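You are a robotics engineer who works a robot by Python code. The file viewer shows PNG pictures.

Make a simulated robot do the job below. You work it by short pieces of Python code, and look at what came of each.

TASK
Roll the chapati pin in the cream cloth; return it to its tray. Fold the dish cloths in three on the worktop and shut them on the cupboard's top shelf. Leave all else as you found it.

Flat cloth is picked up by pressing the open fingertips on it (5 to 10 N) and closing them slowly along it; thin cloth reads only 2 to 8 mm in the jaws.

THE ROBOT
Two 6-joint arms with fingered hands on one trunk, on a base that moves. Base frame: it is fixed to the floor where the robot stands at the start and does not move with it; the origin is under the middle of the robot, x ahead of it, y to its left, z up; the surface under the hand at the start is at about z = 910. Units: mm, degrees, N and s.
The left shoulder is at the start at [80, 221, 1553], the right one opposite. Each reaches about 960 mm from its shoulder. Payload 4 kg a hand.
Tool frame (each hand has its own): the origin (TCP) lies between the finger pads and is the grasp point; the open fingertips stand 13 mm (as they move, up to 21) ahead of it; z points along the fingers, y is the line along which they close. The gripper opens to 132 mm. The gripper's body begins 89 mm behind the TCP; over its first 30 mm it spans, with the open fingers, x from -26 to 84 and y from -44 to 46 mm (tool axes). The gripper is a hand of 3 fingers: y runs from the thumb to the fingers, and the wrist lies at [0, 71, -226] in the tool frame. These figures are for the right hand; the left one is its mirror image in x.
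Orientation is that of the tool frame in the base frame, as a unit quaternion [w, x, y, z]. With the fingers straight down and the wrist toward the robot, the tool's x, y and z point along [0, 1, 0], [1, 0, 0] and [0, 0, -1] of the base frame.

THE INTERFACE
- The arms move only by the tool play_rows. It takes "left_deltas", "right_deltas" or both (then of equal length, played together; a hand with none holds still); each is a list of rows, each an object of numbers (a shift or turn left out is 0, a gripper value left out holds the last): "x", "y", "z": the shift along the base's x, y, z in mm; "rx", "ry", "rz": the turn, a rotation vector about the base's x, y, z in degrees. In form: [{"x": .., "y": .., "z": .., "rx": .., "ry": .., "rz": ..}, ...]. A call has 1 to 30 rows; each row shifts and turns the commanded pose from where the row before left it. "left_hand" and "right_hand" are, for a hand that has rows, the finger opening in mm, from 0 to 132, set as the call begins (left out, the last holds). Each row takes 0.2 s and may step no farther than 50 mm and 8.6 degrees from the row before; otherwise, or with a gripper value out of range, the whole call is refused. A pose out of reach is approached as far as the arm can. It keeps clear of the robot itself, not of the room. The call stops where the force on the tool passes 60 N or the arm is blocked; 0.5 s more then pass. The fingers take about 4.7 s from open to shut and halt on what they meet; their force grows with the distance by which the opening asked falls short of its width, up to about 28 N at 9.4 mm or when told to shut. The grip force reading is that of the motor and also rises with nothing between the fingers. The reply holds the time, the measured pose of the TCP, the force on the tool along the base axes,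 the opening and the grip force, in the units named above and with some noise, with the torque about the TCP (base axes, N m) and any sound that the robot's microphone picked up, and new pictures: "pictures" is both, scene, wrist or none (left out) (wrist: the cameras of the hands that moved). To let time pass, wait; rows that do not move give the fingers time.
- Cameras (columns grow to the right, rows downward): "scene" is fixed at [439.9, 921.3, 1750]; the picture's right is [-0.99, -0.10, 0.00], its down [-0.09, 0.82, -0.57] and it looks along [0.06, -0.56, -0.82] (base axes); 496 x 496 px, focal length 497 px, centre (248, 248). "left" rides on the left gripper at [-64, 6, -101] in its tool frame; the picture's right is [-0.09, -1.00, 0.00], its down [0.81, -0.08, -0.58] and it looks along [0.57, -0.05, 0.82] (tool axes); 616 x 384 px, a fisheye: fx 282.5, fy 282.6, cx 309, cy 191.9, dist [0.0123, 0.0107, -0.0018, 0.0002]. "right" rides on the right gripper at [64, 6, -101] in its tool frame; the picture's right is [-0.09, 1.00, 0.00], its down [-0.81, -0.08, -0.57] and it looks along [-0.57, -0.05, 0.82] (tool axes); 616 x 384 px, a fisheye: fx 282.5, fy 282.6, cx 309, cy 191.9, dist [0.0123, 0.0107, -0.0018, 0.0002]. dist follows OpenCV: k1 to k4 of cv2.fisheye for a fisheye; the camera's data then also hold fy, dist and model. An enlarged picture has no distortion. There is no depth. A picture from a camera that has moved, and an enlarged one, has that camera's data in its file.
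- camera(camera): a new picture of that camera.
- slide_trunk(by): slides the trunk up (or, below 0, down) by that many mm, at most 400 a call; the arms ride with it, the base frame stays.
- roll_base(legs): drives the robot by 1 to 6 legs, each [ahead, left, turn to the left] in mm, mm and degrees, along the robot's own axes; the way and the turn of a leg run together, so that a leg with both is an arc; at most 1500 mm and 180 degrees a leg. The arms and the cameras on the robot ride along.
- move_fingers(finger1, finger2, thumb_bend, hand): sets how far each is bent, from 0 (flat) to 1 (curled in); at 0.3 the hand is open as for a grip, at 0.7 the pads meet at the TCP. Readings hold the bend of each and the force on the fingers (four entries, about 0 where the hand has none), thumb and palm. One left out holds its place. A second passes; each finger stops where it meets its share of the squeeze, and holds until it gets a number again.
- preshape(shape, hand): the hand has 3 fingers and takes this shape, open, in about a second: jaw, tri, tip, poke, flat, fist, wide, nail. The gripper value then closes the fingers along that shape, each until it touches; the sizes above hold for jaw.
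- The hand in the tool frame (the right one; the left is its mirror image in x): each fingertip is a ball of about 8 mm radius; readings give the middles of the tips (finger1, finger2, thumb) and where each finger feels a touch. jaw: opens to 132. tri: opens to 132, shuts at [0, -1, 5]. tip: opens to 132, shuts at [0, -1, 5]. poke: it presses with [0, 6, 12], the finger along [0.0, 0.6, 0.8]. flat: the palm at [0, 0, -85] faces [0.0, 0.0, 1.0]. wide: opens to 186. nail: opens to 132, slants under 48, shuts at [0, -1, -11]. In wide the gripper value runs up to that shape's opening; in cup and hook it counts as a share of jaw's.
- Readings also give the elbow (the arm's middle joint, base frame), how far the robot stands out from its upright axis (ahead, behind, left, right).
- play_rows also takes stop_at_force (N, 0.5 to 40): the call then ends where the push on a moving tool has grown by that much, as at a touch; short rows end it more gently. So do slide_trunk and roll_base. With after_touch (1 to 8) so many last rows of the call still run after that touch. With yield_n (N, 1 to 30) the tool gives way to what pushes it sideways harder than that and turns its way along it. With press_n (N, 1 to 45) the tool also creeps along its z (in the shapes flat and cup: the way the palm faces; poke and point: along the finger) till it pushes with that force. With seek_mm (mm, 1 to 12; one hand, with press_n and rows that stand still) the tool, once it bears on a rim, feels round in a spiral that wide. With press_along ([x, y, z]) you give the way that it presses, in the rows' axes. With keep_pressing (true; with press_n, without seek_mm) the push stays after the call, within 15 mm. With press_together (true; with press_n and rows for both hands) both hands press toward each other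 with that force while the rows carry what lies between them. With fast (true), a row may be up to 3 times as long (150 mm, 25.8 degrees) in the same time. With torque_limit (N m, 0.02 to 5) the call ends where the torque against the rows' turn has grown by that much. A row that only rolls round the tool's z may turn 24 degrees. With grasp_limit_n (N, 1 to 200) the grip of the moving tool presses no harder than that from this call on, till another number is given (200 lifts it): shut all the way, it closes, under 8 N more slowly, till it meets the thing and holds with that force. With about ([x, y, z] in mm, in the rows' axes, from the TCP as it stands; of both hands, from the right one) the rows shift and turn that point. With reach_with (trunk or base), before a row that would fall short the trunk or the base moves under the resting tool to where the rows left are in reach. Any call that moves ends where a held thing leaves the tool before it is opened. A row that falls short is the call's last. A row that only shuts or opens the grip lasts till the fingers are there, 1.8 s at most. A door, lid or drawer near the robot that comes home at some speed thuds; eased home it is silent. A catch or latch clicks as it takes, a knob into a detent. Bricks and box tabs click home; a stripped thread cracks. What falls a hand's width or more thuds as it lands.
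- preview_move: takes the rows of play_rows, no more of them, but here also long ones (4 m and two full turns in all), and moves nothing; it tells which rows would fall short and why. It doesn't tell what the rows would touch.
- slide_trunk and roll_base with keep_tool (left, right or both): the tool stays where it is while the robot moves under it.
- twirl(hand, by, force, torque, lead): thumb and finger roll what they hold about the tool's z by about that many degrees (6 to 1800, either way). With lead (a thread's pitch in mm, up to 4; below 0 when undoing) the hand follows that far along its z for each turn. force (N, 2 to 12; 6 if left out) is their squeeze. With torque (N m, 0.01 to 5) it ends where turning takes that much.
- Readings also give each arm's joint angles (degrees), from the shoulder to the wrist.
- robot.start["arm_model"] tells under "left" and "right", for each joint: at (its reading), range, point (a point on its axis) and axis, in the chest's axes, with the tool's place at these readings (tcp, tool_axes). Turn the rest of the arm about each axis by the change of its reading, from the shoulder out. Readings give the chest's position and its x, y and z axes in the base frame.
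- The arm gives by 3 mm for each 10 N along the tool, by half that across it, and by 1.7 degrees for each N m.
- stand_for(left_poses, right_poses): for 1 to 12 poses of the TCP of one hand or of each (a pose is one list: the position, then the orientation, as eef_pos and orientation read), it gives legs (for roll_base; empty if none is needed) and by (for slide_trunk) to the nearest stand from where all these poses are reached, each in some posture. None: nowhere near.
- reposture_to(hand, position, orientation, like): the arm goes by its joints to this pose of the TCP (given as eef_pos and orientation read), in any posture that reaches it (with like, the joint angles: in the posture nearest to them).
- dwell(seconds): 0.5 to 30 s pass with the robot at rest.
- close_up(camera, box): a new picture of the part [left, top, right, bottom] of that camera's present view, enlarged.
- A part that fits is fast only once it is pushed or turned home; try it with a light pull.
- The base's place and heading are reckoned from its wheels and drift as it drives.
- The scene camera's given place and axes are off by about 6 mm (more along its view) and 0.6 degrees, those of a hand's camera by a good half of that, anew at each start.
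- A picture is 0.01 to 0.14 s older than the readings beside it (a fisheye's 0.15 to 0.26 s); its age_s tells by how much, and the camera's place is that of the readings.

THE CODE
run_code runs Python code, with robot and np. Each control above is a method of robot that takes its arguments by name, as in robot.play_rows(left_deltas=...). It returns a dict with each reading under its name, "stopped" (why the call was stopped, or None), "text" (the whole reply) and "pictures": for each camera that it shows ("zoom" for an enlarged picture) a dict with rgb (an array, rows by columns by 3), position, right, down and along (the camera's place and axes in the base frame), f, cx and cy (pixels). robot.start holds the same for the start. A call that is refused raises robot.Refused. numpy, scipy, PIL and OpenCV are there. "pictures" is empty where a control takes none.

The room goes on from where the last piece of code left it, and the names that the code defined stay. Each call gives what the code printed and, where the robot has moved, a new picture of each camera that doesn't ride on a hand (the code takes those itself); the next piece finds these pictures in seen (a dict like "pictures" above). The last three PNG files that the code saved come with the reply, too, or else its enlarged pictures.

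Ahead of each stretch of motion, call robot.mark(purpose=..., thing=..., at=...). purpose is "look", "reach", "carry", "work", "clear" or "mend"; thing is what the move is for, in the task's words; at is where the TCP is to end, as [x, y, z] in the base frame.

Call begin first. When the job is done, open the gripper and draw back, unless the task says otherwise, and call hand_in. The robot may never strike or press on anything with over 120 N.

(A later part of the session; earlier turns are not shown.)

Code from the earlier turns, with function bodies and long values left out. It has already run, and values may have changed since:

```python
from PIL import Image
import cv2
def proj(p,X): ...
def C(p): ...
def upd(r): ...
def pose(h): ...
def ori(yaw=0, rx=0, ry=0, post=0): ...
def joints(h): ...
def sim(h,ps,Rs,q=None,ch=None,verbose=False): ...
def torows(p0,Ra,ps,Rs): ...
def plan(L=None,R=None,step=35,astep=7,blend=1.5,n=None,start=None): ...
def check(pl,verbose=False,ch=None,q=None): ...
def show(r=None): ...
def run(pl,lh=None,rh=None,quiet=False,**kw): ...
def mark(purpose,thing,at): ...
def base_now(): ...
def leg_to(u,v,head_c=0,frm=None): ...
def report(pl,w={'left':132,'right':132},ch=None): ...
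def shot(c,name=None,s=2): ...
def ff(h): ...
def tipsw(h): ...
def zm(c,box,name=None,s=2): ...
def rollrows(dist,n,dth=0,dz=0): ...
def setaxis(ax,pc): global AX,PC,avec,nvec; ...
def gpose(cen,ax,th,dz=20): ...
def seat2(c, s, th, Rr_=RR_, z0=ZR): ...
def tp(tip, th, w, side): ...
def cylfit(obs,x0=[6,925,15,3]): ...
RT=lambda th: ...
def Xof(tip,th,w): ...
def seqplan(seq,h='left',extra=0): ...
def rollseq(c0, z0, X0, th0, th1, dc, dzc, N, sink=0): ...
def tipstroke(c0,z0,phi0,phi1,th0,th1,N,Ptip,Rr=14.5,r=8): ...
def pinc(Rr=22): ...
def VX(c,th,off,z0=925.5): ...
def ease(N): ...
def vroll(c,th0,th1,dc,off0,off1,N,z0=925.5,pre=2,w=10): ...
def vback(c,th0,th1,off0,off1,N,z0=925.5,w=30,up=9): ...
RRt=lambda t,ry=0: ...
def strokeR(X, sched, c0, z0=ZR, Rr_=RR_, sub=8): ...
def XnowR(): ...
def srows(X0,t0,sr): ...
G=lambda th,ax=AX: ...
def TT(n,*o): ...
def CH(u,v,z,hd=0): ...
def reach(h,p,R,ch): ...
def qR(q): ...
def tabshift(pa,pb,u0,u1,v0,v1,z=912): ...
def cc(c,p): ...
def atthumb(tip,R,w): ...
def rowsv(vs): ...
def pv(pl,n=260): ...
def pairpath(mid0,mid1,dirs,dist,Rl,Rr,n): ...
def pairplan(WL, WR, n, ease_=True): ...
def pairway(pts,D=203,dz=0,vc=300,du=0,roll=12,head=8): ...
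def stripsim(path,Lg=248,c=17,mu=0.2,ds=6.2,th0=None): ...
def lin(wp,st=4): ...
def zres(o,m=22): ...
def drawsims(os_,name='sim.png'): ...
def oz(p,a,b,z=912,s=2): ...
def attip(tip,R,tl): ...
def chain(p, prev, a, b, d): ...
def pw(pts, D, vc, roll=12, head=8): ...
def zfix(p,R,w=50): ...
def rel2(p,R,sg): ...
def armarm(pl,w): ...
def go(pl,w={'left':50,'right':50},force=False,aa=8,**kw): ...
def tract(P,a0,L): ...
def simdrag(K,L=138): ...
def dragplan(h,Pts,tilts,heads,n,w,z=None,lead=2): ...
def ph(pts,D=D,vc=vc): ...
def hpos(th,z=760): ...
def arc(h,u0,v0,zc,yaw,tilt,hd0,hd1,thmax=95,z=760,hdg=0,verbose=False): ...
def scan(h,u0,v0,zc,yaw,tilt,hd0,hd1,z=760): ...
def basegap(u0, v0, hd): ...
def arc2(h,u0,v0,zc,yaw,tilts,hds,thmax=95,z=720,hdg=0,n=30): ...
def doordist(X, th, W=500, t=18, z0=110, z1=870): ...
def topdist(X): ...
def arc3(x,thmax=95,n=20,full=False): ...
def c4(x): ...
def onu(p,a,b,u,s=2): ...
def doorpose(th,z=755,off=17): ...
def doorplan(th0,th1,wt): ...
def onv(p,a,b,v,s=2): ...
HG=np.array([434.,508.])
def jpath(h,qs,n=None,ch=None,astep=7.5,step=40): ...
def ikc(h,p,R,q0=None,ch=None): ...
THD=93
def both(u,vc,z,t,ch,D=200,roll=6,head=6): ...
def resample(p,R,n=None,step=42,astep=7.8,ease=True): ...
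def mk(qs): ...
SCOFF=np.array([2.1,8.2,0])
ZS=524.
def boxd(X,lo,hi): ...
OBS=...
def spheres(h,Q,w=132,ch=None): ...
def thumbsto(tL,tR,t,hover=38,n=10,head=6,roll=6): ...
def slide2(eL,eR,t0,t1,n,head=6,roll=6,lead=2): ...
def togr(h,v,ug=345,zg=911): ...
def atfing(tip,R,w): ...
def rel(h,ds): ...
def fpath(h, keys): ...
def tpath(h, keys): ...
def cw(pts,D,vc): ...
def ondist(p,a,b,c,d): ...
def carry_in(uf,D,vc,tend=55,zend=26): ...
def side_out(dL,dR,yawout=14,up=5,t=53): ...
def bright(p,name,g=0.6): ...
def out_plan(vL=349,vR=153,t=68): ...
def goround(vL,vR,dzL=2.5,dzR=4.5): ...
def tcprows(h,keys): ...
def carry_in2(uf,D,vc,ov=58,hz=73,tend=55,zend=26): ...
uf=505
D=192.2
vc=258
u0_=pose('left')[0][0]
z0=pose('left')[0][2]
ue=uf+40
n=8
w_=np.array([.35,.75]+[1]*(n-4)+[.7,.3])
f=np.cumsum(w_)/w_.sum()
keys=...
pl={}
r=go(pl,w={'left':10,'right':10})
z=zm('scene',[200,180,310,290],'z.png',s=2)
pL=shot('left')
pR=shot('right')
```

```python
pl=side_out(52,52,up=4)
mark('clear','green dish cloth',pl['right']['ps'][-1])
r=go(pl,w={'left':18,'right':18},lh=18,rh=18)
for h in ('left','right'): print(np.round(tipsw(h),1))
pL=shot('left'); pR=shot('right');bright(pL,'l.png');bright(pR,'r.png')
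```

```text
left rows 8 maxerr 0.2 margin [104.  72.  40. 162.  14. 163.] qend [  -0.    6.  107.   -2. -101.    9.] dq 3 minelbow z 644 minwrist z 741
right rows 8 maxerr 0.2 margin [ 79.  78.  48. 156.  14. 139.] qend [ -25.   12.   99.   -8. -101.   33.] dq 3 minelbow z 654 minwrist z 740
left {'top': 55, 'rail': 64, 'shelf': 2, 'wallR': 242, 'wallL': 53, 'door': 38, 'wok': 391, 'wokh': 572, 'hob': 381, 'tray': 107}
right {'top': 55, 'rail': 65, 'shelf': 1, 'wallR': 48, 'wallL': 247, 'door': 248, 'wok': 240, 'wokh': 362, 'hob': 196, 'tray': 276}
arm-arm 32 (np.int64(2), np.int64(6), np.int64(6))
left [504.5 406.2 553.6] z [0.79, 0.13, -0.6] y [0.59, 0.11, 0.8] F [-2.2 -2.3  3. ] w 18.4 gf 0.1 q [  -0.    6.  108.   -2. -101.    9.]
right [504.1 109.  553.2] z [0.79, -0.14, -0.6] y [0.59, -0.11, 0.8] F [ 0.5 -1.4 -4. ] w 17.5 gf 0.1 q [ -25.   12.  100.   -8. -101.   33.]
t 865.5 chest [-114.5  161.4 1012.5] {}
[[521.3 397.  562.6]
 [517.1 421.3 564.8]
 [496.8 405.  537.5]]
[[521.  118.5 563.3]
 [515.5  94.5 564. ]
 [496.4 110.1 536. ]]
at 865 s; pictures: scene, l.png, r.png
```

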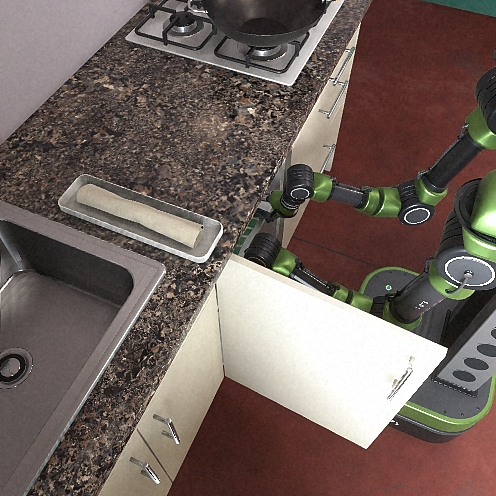

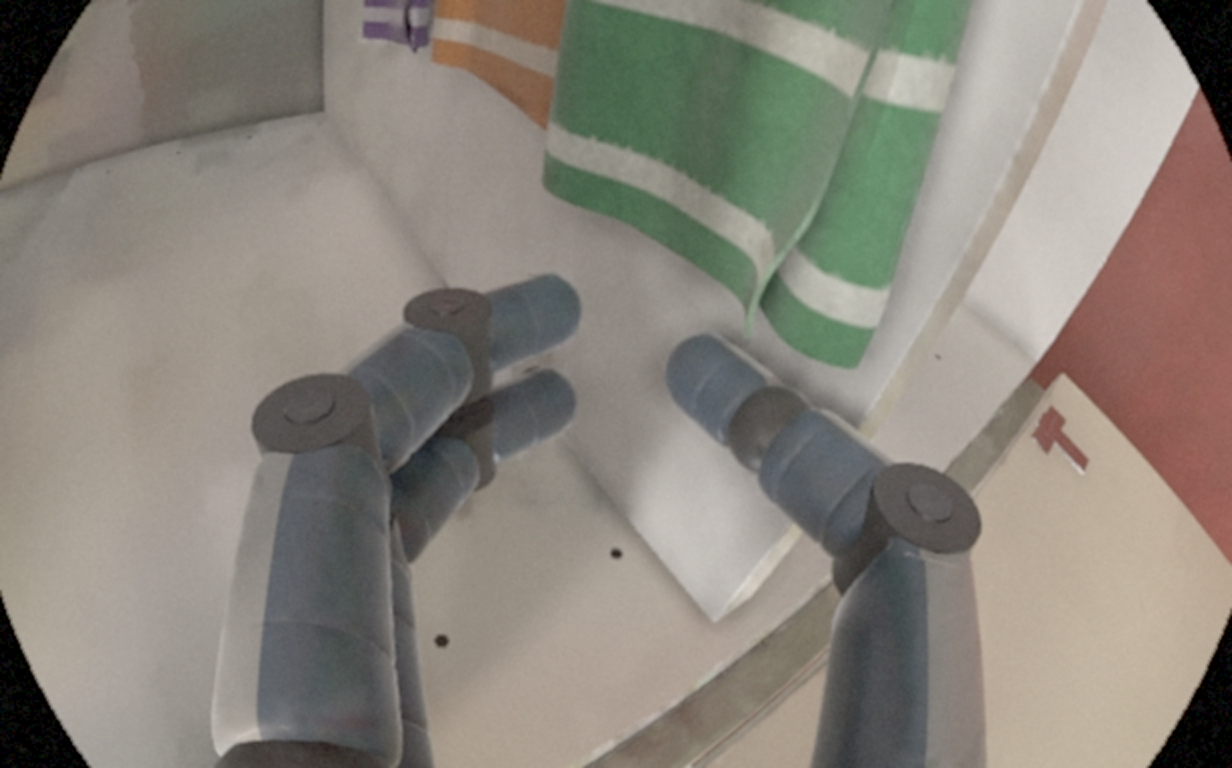

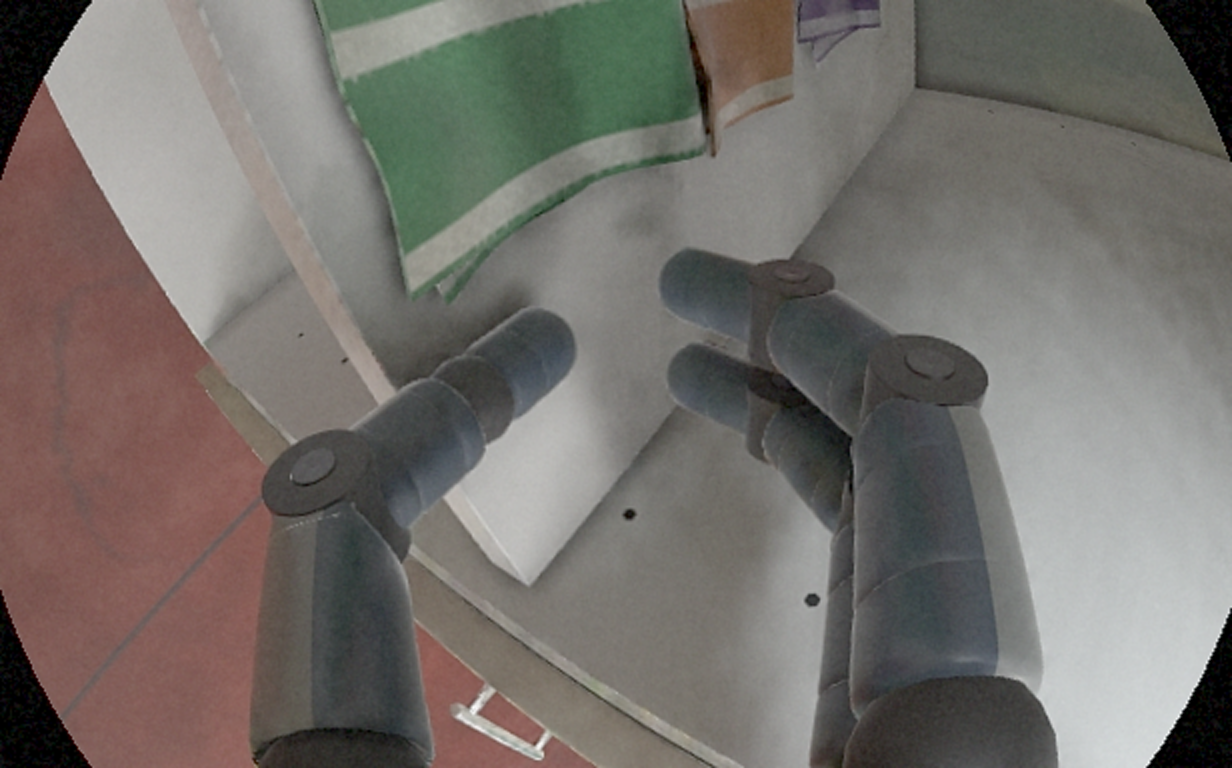

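```python
print('L near',oz(pL,860,362,ZS+3),oz(pL,965,10,ZS+3),'shelf edge',oz(pL,868,412,ZS),oz(pL,1082,5,ZS),'far',oz(pL,543,185,ZS+9),'top hem',oz(pL,748,330,ZS+12))
print('R near',oz(pR,412,298,ZS+5),oz(pR,318,10,ZS+5),'shelf edge',oz(pR,395,385,ZS),oz(pR,198,5,ZS),'far',oz(pR,706,152,ZS+9))
print(HG, THD, OBS.keys())
```

```text
L near [469. 382. 527.] [479. 318. 527.] shelf edge [463. 391. 524.] [463. 309. 524.] far [574. 395. 533.] top hem [490. 387. 536.]
R near [477. 135. 529.] [482. 190. 529.] shelf edge [467. 119. 524.] [466. 199. 524.] far [582. 120. 533.]
[434. 508.] 93 dict_keys(['top', 'rail', 'shelf', 'wallR', 'wallL', 'door', 'wok', 'wokh', 'hob', 'tray'])
at 865 s; pictures: none, as the robot has not moved
```

```python
pl0,Rl0=pose('left');pr0,Rr0=pose('right')
L=[(pl0+[-22,1,20],Rl0,18),(np.array([410,380,590.]),ori(3,0,-60,2),40),(np.array([325,349,600.]),ori(6,0,-68,-6),44)]
R=[(pr0+[-22,-1,20],Rr0,18),(np.array([410,112,590.]),ori(-3,0,-60,-5),40),(np.array([325,110,600.]),ori(-6,0,-68,3),44)]
pl=plan(L=L,R=R)
print(np.round(pl['left']['ps']).tolist())
mark('clear','green dish cloth',pl['right']['ps'][-1])
r=go(pl,w={'left':18,'right':18})
pL=shot('left'); pR=shot('right');bright(pL,'l.png');bright(pR,'r.png')
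z=zm('scene',[205,180,305,280],'z.png',s=2)
```

```text
[[501.0, 406.0, 557.0], [490.0, 407.0, 566.0], [470.0, 402.0, 576.0], [439.0, 391.0, 584.0], [404.0, 378.0, 590.0], [368.0, 365.0, 595.0], [336.0, 353.0, 599.0], [325.0, 349.0, 600.0]]
left rows 8 maxerr 0.2 margin [105.  37.   8. 158.  11. 163.] qend [ -2. -29. 139.   6. -82.  -0.] dq 8 minelbow z 636 minwrist z 749
right rows 8 maxerr 0.0 margin [ 67.  46.  14. 150.  11. 133.] qend [-40. -20. 133. -14. -89.  39.] dq 7 minelbow z 636 minwrist z 749
left {'top': 47, 'rail': 65, 'shelf': 8, 'wallR': 274, 'wallL': 54, 'door': 38, 'wok': 407, 'wokh': 586, 'hob': 400, 'tray': 100}
right {'top': 47, 'rail': 65, 'shelf': 7, 'wallR': 48, 'wallL': 281, 'door': 282, 'wok': 235, 'wokh': 362, 'hob': 194, 'tray': 292}
arm-arm 83 (np.int64(7), np.int64(6), np.int64(6))
left [324.8 349.4 599.3] z [0.92, -0.09, -0.38] y [0.38, 0.07, 0.92] F [-2.3 -2.3  2.1] w 18.4 gf 0.1 q [ -3. -30. 140.   6. -82.   1.]
right [324.9 110.2 600.5] z [0.93, 0.05, -0.37] y [0.38, -0.09, 0.92] F [ 0.5 -2.7 -4.9] w 17.3 gf 0.1 q [-40. -20. 134. -13. -88.  39.]
t 868.3 chest [-116.3  161.1 1012.5] {}
at 868 s; pictures: scene, l.png, r.png, z.png
```

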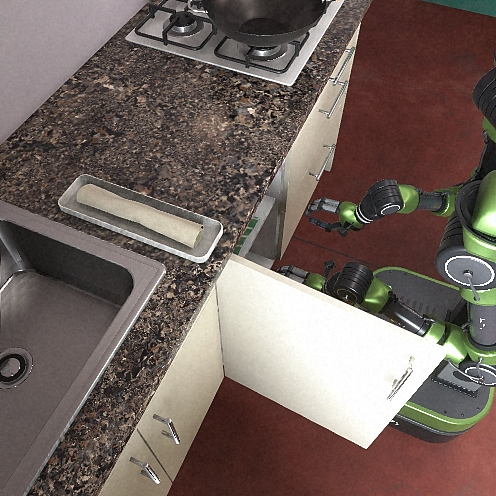

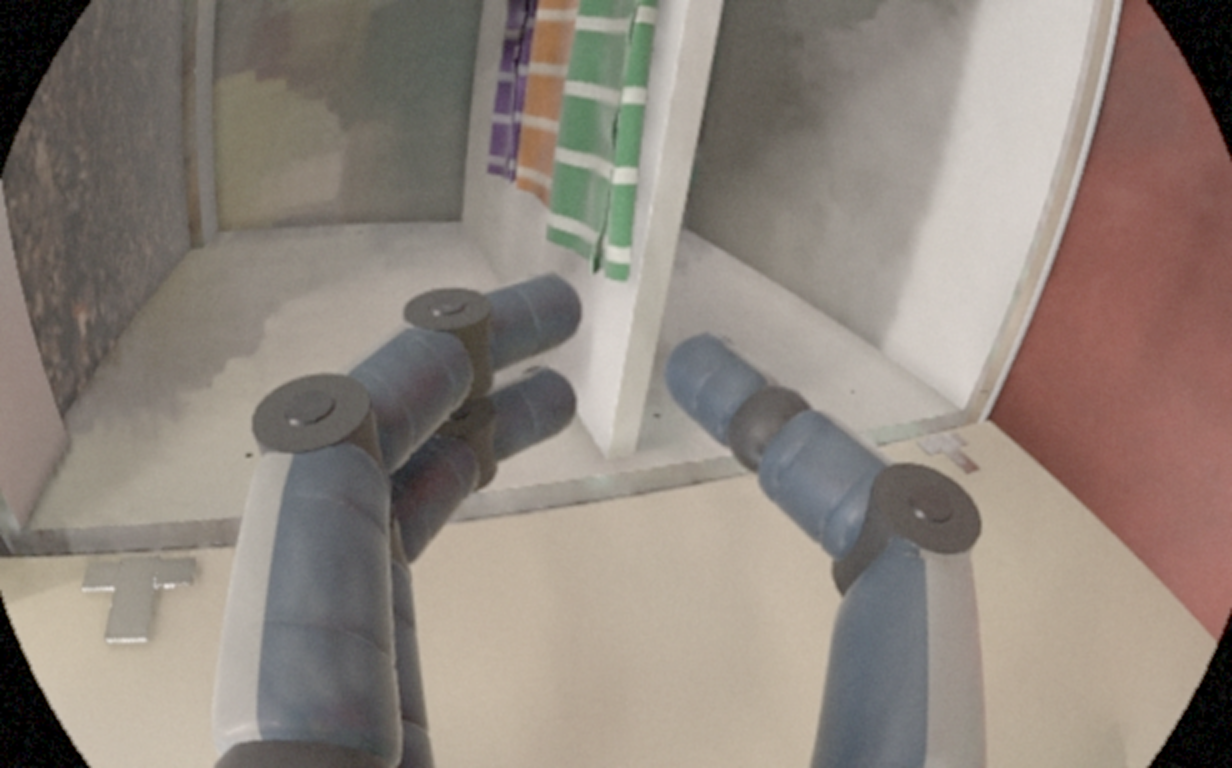

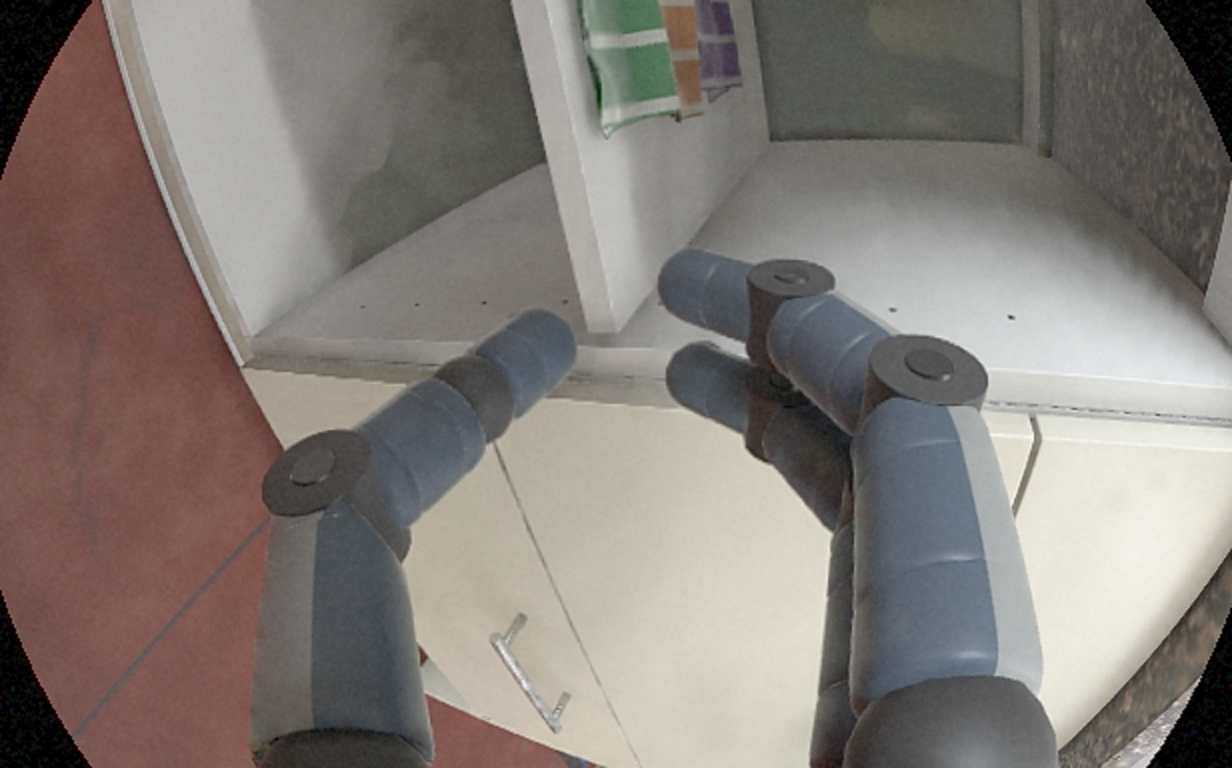

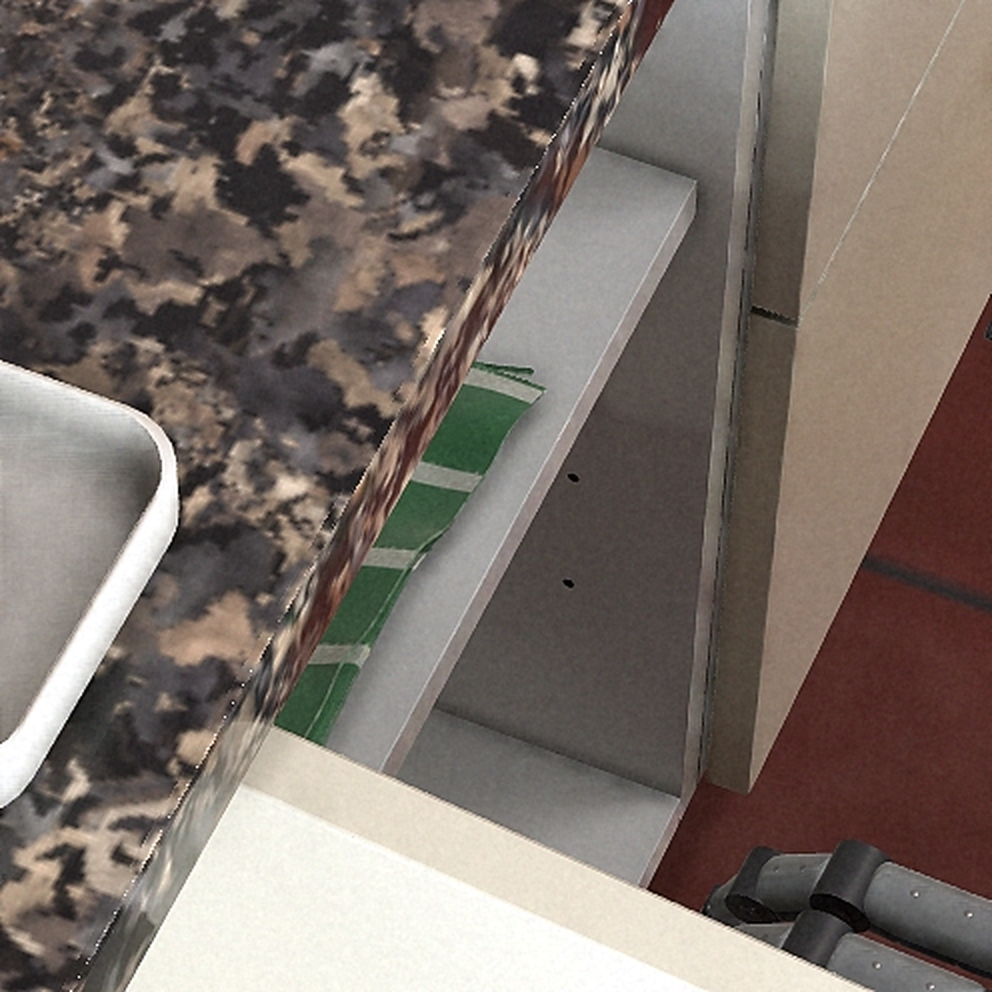

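```python
zl=zm('left',[220,0,370,150],None); zr=zm('right',[270,0,390,90],None)
bright(zl,'zl.png');bright(zr,'zr.png')
print(base_now(), C(base_now()[0]), leg_to(-445,-69,0), basegap(-445,-69,0))
```

```text
(array([-57.4, 188.6,   0. ]), -17.7) [-112.9  161.6    0. ] [-332.7, -229.8, -0.3] 191.20215443921472
at 868 s; pictures: zl.png, zr.png
```

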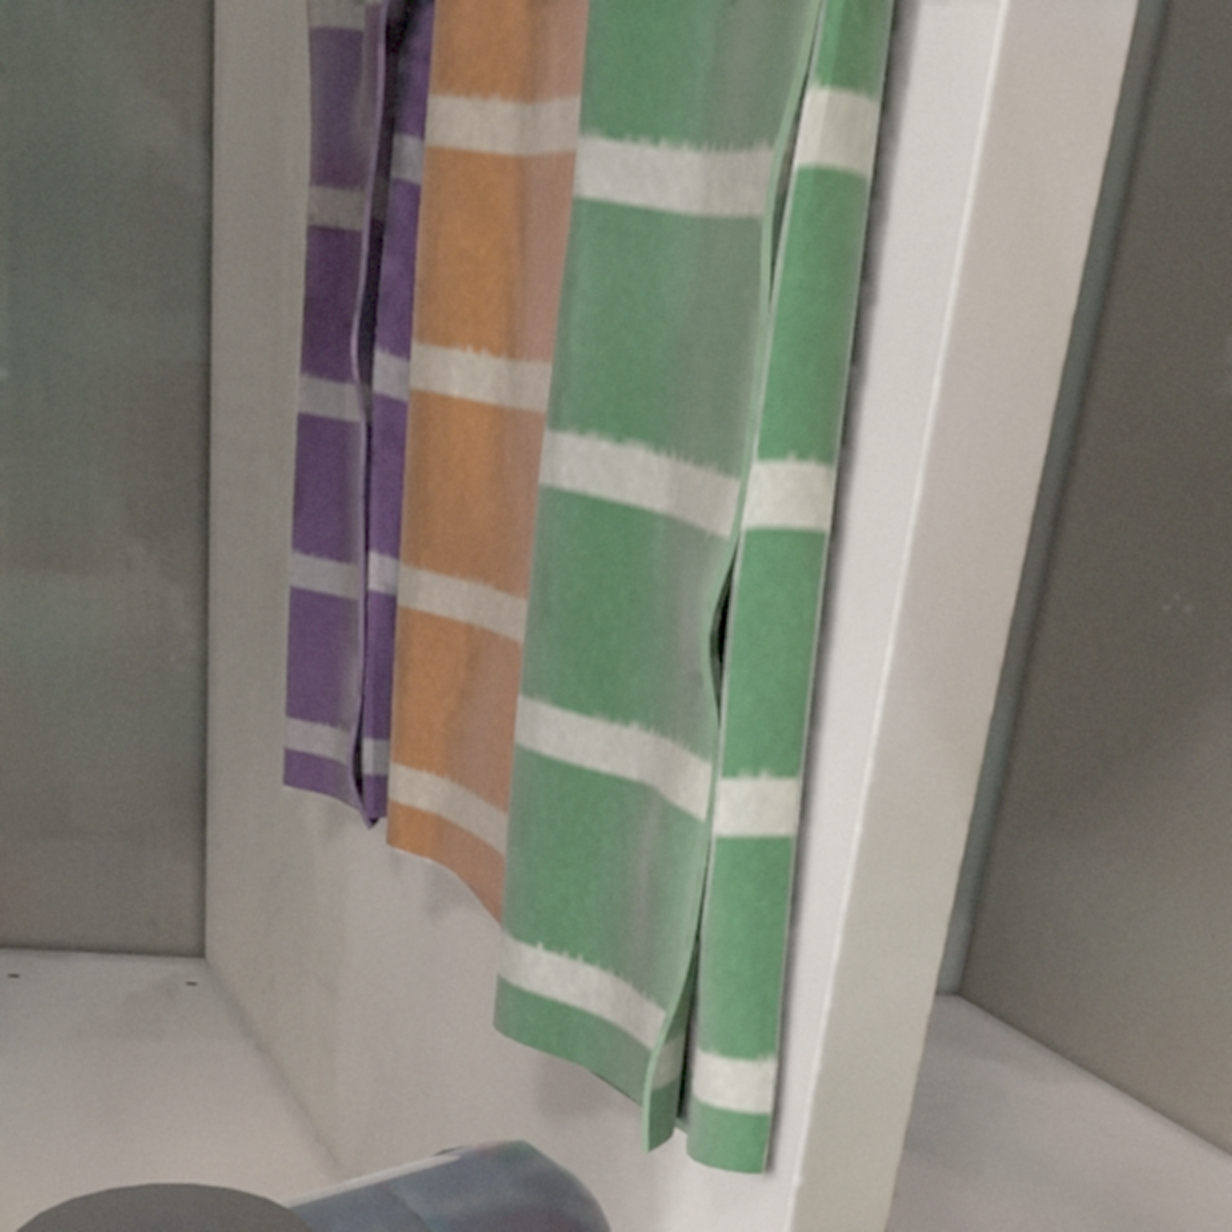

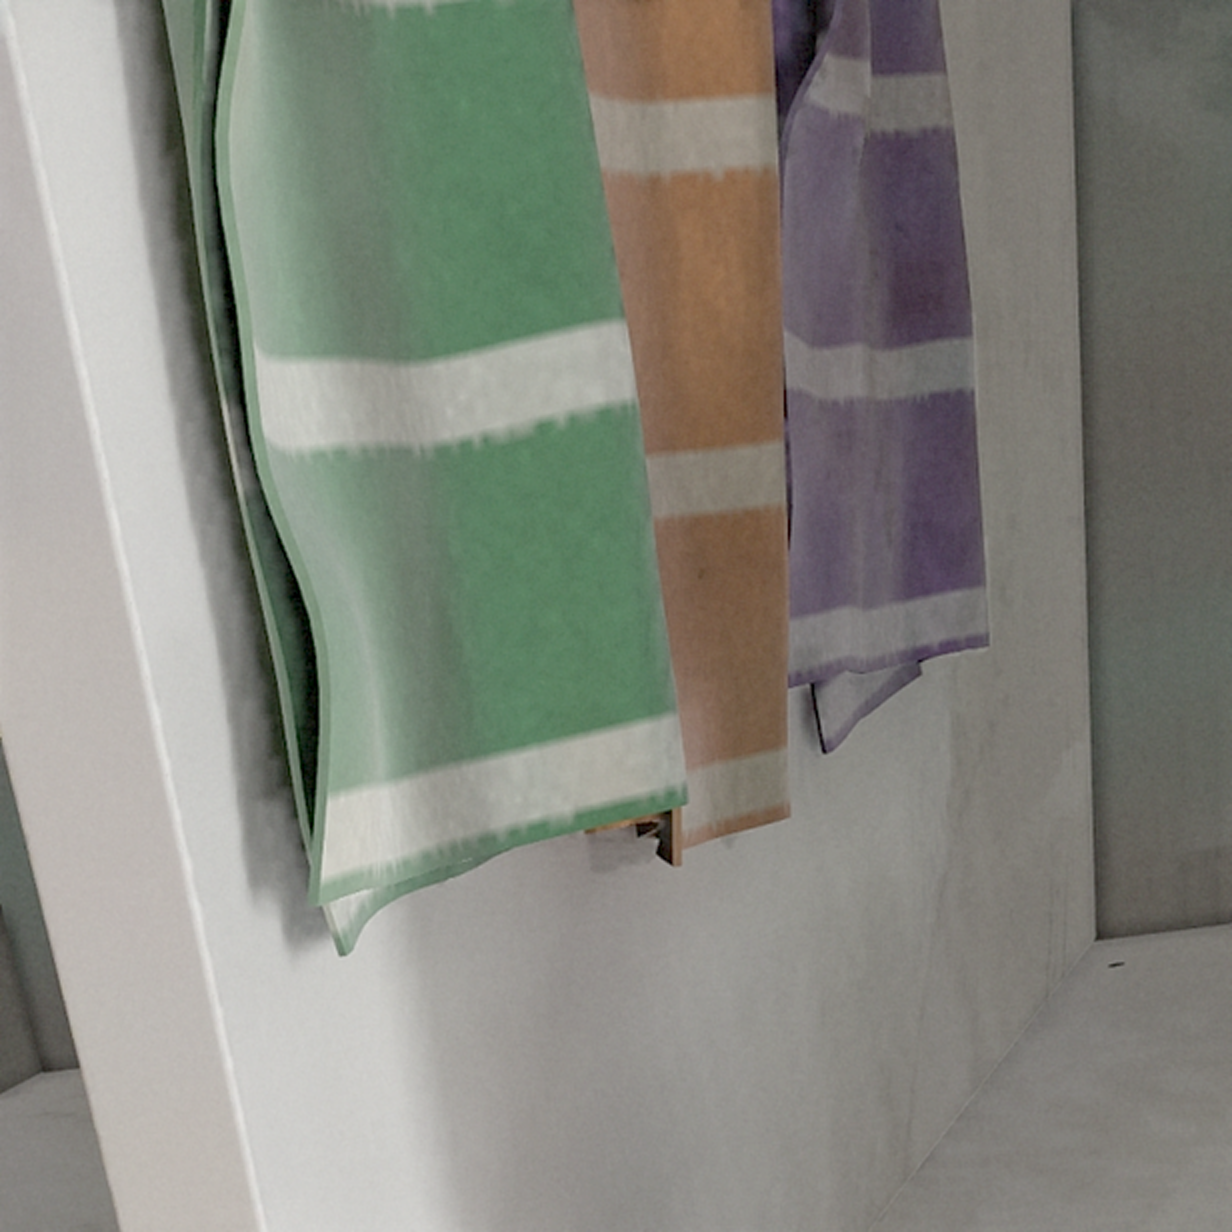

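```python
mark('reach','cupboard door handle',pose('left')[0]+[-332,-230,0])
r=upd(robot.roll_base(legs=[[-332.7,-229.8,0]]));show(r)
print(C(base_now()[0]),base_now()[1])
z=zm('scene',[365,335,455,425],'z.png',s=2)
```

```text
left [ -9.8 119.7 599. ] z [0.92, -0.08, -0.37] y [0.38, 0.07, 0.92] F [-2.6 -2.9  2. ] w 18.4 gf 0.2 q [ -3. -30. 140.   5. -82.   1.]
right [  -7.3 -119.6  600.3] z [0.92, 0.06, -0.38] y [0.38, -0.08, 0.92] F [ 0.3 -2.6 -5. ] w 17.3 gf 0.0 q [-40. -20. 134. -13. -88.  39.]
t 870.9 chest [-448.8  -73.4 1012.5] {}
[-451.3  -78.5    0. ] -17.0
at 871 s; pictures: scene, z.png
```

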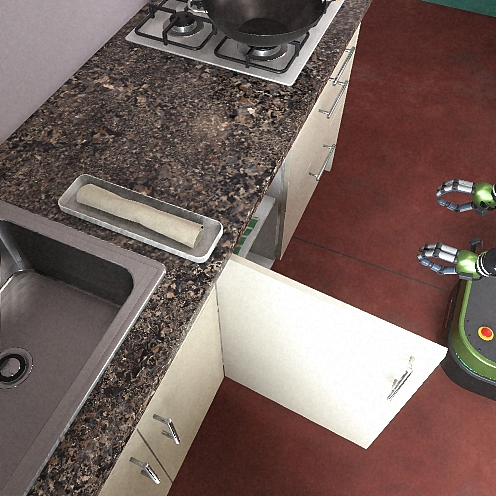

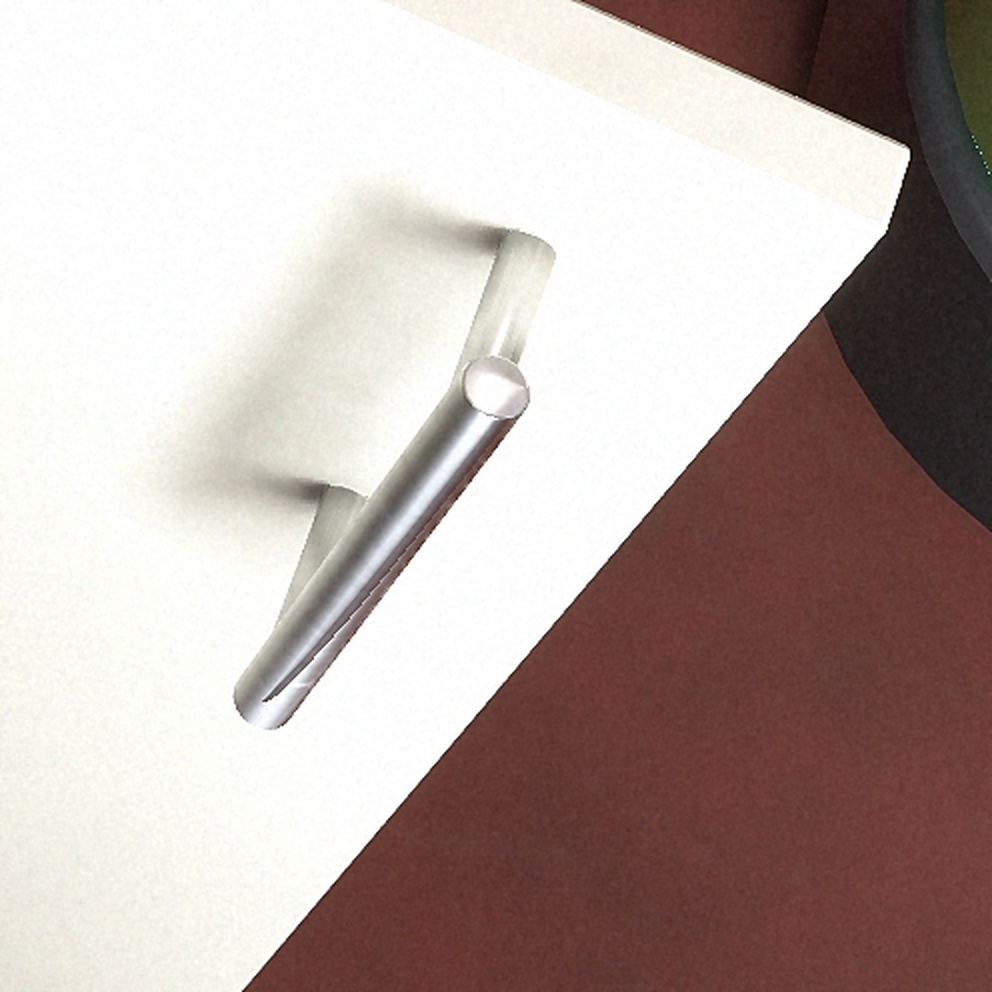

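```python
print('bar top',oz(z,496,388,835),'bar bottom',oz(z,264,700,672),'corner',oz(z,887,232,870),'model',hpos(93,835), SCOFF)
zh=zm('scene',[405,170,496,290],None)
im=cv2.resize(zh['rgb'].astype(np.uint8),None,fx=2,fy=2,interpolation=cv2.INTER_CUBIC)
for h in('left','right'):
    for a,b in proj(zh,tipsw(h)):
        cv2.circle(im,(int(round(a*2+.5)),int(round(b*2+.5))),3,(255,0,0),-1)
Image.fromarray(im).save('zh.png')
```

```text
bar top [-13. 573. 835.] bar bottom [-13. 575. 672.] corner [-61. 536. 870.] model [-12.2 573.9 835. ] [2.1 8.2 0. ]
at 871 s; pictures: zh.png
```

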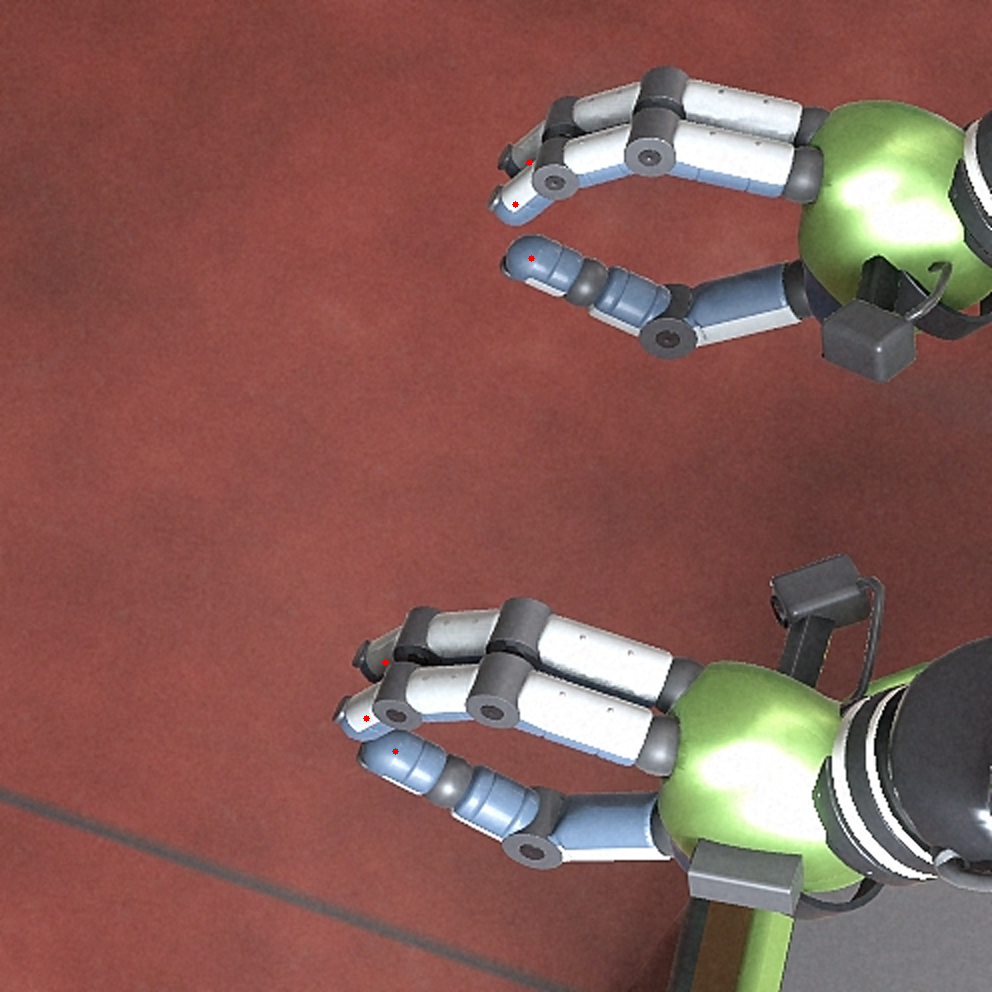

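```python
pg,Rg=doorpose(93);ppre=pg-Rg[:,2]*48
print(pg,ppre,np.round(Rg,2))
res=ikc('left',ppre,Rg,np.array([77,36,74,78,-90,-162.]));print(res)
qpre=res[0] if isinstance(res,tuple) else res
pl,Q=mk([[38,-14,124,34,-104,-62],[70,-14,122,58,-110,-115],[86,14,96,70,-98,-152],qpre])
check(pl);report(pl,{'left':32,'right':18});print(pv(pl))
print(np.round(pl['left']['ps']).tolist())
print(np.round(pl['left']['sim']['q']).tolist())
```

```text
[ -1.4 561.1 752. ] [-31.8 597.3 760.4] [[ 0.2 -0.8  0.6]
 [-0.1 -0.7 -0.8]
 [ 1.   0.1 -0.2]]
(array([  74.5,   37.2,   70.7,   77.4,  -88.7, -163.3]), np.float64(0.0026469763416866222))
left rows 23 maxerr 0.1 margin [21. 39. 10. 87.  5.  9.] qend [  74.   37.   71.   77.  -89. -163.] dq 14 minelbow z 636 minwrist z 706
left {'top': 410, 'rail': 471, 'shelf': 428, 'wallR': 411, 'wallL': 437, 'door': 35, 'wok': 600, 'wokh': 650, 'hob': 578, 'tray': 442}
arm-arm 95 (np.int64(0), np.int64(6), np.int64(6))
True
[[-4.0, 125.0, 589.0], [7.0, 138.0, 574.0], [14.0, 157.0, 567.0], [12.0, 177.0, 571.0], [-0.0, 194.0, 581.0], [-20.0, 207.0, 593.0], [-40.0, 220.0, 607.0], [-61.0, 231.0, 621.0], [-81.0, 241.0, 632.0], [-101.0, 250.0, 640.0], [-119.0, 258.0, 644.0], [-130.0, 279.0, 645.0], [-136.0, 315.0, 644.0], [-140.0, 357.0, 646.0], [-144.0, 399.0, 649.0], [-148.0, 440.0, 656.0], [-150.0, 481.0, 666.0], [-147.0, 520.0, 680.0], [-135.0, 556.0, 698.0], [-111.0, 583.0, 719.0], [-77.0, 597.0, 739.0], [-47.0, 599.0, 754.0], [-32.0, 597.0, 760.0]]
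[[2.0, -27.0, 137.0, 8.0, -84.0, -6.0], [10.0, -23.0, 133.0, 14.0, -90.0, -18.0], [19.0, -19.0, 129.0, 20.0, -95.0, -32.0], [27.0, -15.0, 126.0, 26.0, -100.0, -45.0], [35.0, -14.0, 124.0, 32.0, -103.0, -58.0], [42.0, -14.0, 123.0, 37.0, -105.0, -69.0], [49.0, -14.0, 123.0, 42.0, -106.0, -79.0], [55.0, -14.0, 123.0, 47.0, -108.0, -89.0], [60.0, -14.0, 122.0, 51.0, -109.0, -98.0], [65.0, -14.0, 122.0, 55.0, -109.0, -107.0], [70.0, -14.0, 122.0, 58.0, -110.0, -115.0], [74.0, -12.0, 120.0, 61.0, -109.0, -123.0], [77.0, -8.0, 116.0, 63.0, -107.0, -130.0], [80.0, -4.0, 112.0, 65.0, -105.0, -136.0], [82.0, 1.0, 108.0, 66.0, -103.0, -141.0], [84.0, 6.0, 103.0, 67.0, -101.0, -146.0], [86.0, 11.0, 99.0, 69.0, -99.0, -150.0], [86.0, 16.0, 94.0, 71.0, -97.0, -154.0], [85.0, 22.0, 88.0, 73.0, -95.0, -157.0], [83.0, 28.0, 81.0, 75.0, -92.0, -161.0], [79.0, 33.0, 76.0, 76.0, -90.0, -163.0], [76.0, 36.0, 72.0, 77.0, -89.0, -163.0], [74.0, 37.0, 71.0, 77.0, -89.0, -163.0]]
at 871 s; pictures: scene
```

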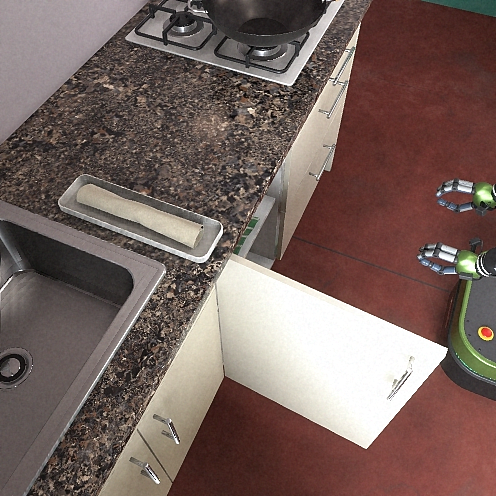

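```python
ths=np.linspace(93,0,25)
ps_=np.array([doorpose(t)[0] for t in ths]);Rs=np.array([doorpose(t)[1] for t in ths])
s=sim('left',ps_,Rs,q=qpre)
print(np.round(s['marg']),s['err'].max(),np.round(s['q'][::4]))
XL=spheres('left',s['q'],10);XR=spheres('right',np.tile(joints('right'),(25,1)),18)
d=np.linalg.norm(XL[0][:,:,None]-XR[0][:,None],axis=-1)-XL[1][:,None]-XR[1][None]
print('arm-arm',np.round(d.min((1,2))))
print('door-left',[int((doordist(XL[0][i],t)-XL[1]).min()) for i,t in enumerate(ths)])
print('door-right',[int((doordist(XR[0][i],t)-XR[1]).min()) for i,t in enumerate(ths)])
print('top',np.round((OBS['top'](XL[0])-XL[1]).min(1)))
X=spheres('left',ikc('left',pg,Rg,qpre)[0],32);print(np.round(doordist(X[0][0],93)-X[1]))
```

```text
[36. 63. 20. 88. 29. 12.] 0.024225044841603885 [[  71.   32.   77.   76.  -86. -160.]
 [  66.   15.  105.   73.  -83. -150.]
 [  54.    2.  122.   64.  -74. -142.]
 [  34.   -3.  127.   48.  -60. -131.]
 [  11.    1.  123.   15.  -47. -105.]
 [  -2.   14.  107.  -14.  -43.  -80.]
 [  -8.   31.   80.  -36.  -39.  -58.]]
arm-arm [303. 294. 286. 279. 272. 263. 251. 241. 231. 223. 217. 213. 211. 210. 207. 204. 195. 178. 162. 146. 133. 122. 115. 107.  99.]
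door-left [8, 7, 7, 7, 6, 6, 6, 7, 7, 7, 8, 8, 9, 10, 10, 11, 11, 10, 10, 10, 10, 9, 9, 9, 9]
door-right [560, 526, 493, 460, 428, 397, 368, 341, 317, 296, 281, 270, 265, 252, 246, 246, 249, 260, 275, 296, 320, 347, 377, 408, 440]
top [391. 394. 396. 395. 392. 388. 381. 373. 363. 351. 337. 322. 305. 287. 268. 248. 227. 206. 184. 163. 141. 122. 108. 100.  87.]
[  2.   0.  35.  11.  86.  68.  86. 106. 129. 127. 131. 149. 201. 290. 363.]
at 871 s; pictures: none, as the robot has not moved
```

```python
mark('reach','cupboard door handle',ppre)
r=go(pl,w={'left':28,'right':18},lh=28)
print(np.round(tipsw('left'),1))
z=zm('scene',[365,335,465,435],'z.png',s=2);pL=shot('left','l.png')
```

```text
left rows 23 maxerr 0.1 margin [21. 39. 10. 87.  5.  9.] qend [  74.   37.   71.   77.  -89. -163.] dq 14 minelbow z 636 minwrist z 706
left {'top': 411, 'rail': 472, 'shelf': 429, 'wallR': 412, 'wallL': 438, 'door': 36, 'wok': 601, 'wokh': 650, 'hob': 580, 'tray': 443}
arm-arm 95 (np.int64(0), np.int64(6), np.int64(6))
left [-32.1 597.2 760.3] z [0.63, -0.75, -0.17] y [-0.75, -0.65, 0.11] F [-0.2  0.7 -0.5] w 28.2 gf 0.2 q [  75.   37.   72.   78.  -89. -162.]
right [  -7.7 -119.5  600.4] z [0.92, 0.06, -0.38] y [0.38, -0.08, 0.92] F [ 0.1 -2.7 -4.7] w 17.3 gf 0.1 q [-40. -20. 134. -13. -88.  39.]
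t 876.6 chest [-449.3  -72.6 1012.5] {}
[[-48.3 579.7 750.8]
 [-42.3 578.5 774. ]
 [-12.3 609.3 757.2]]
at 877 s; pictures: scene, z.png, l.png
```

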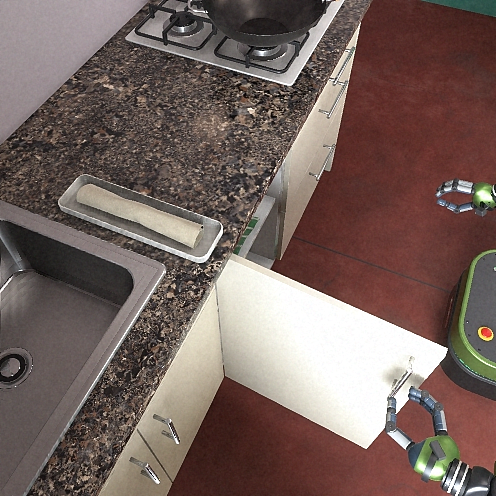

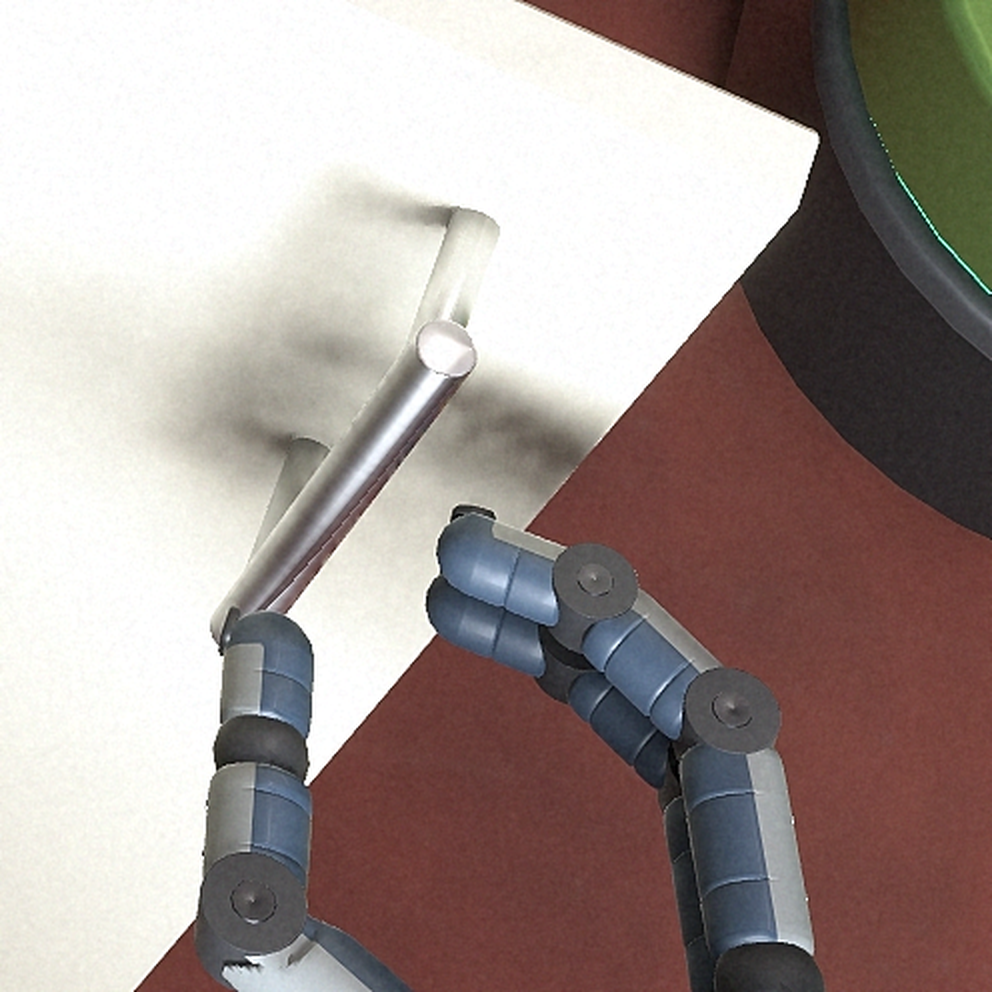

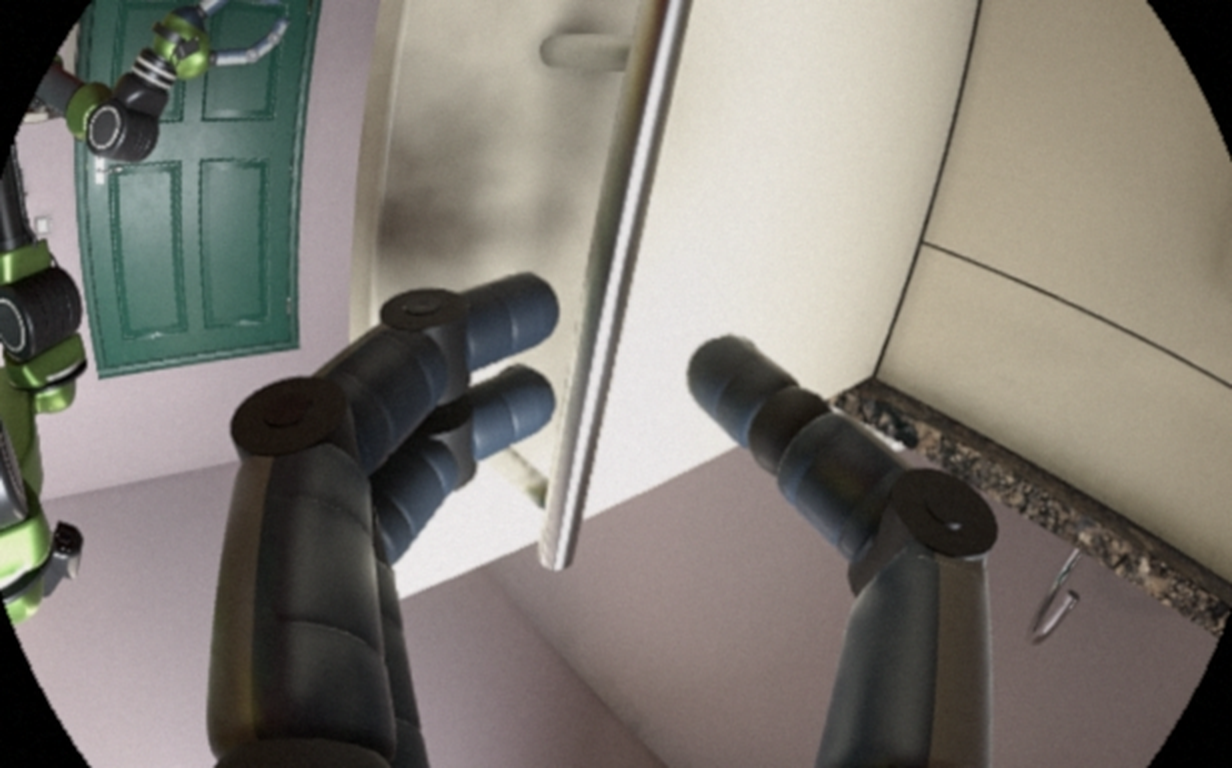

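```python
TT('bar top',(z,446,348,2),(pL,555,562,2))
p0,R0_=pose('left')
for a,b in((668,5),(627,180),(590,350),(560,540)):
    X=onv(pL,a,b,574);print(np.round(X,1), np.round(R0_.T@(X-p0),1))
```

```text
bar top [-14.4 574.  841. ] [2.8 2.8]
[-17.4 574.  677.7] [-76.6  -4.7  41.1]
[-18.6 574.  721.2] [-34.2   0.9  32.8]
[-19.7 574.  765.2] [ 8.6  6.3 24.6]
[-17.5 574.  830.8] [73.3 11.7 14.6]
at 877 s; pictures: none, as the robot has not moved
```

```python
tgt=pg+Rg[:,1]*2.5-Rg[:,2]*3
d=tgt-pose('left')[0];dy=Rg[:,1]*2.5
pl=rel('left',[(d-dy)*a+dy*b for a,b in((.12,.6),(.38,1),(.68,1),(.9,1),(1,1))])
mark('reach','cupboard door handle',tgt)
r=run(pl)
print(r['stopped'],np.round(tipsw('left'),1))
if not r['stopped']:
    r=upd(robot.play_rows(left_deltas=[{}],left_hand=0));show(r);ff('left')
z=zm('scene',[365,335,465,435],'z.png',s=2);pL=shot('left','l.png')
```

```text
left [ -5.3 561.8 754.2] z [0.63, -0.75, -0.17] y [-0.75, -0.65, 0.11] F [-0.6  0.8  0.1] w 28.2 gf 0.1 q [  71.   32.   79.   76.  -86. -159.]
right [  -7.8 -119.4  600.4] z [0.92, 0.06, -0.38] y [0.38, -0.08, 0.92] F [ 0.3 -2.6 -4.7] w 17.3 gf 0.1 q [-40. -20. 134. -13. -88.  39.]
t 878.1 chest [-449.2  -72.7 1012.5] {}
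None [[-21.5 544.2 744.7]
 [-15.4 543.1 767.9]
 [ 14.6 573.8 751.1]]
left [ -4.4 561.2 753.9] z [0.63, -0.76, -0.17] y [-0.75, -0.65, 0.11] F [ 1.5  1.4 -0.2] w 0.0 gf 26.5 q [  71.   32.   79.   76.  -86. -159.]
right [  -7.5 -119.6  600.2] z [0.92, 0.06, -0.38] y [0.38, -0.08, 0.92] F [ 0.2 -2.8 -4.7] w 17.3 gf 0.1 q [-40. -20. 134. -13. -88.  39.]
t 880.0 chest [-448.8  -72.6 1012.5] {}
left ff [0.1, 0.0, 0.0, 0.0, 0.1, 0.0] tips [[-11.5, 0.9, 2.4], [12.6, 0.7, 2.7], [-0.3, -0.7, 1.3]] bend [0.73, 0.73, 0.74]
at 880 s; pictures: scene, z.png, l.png
```

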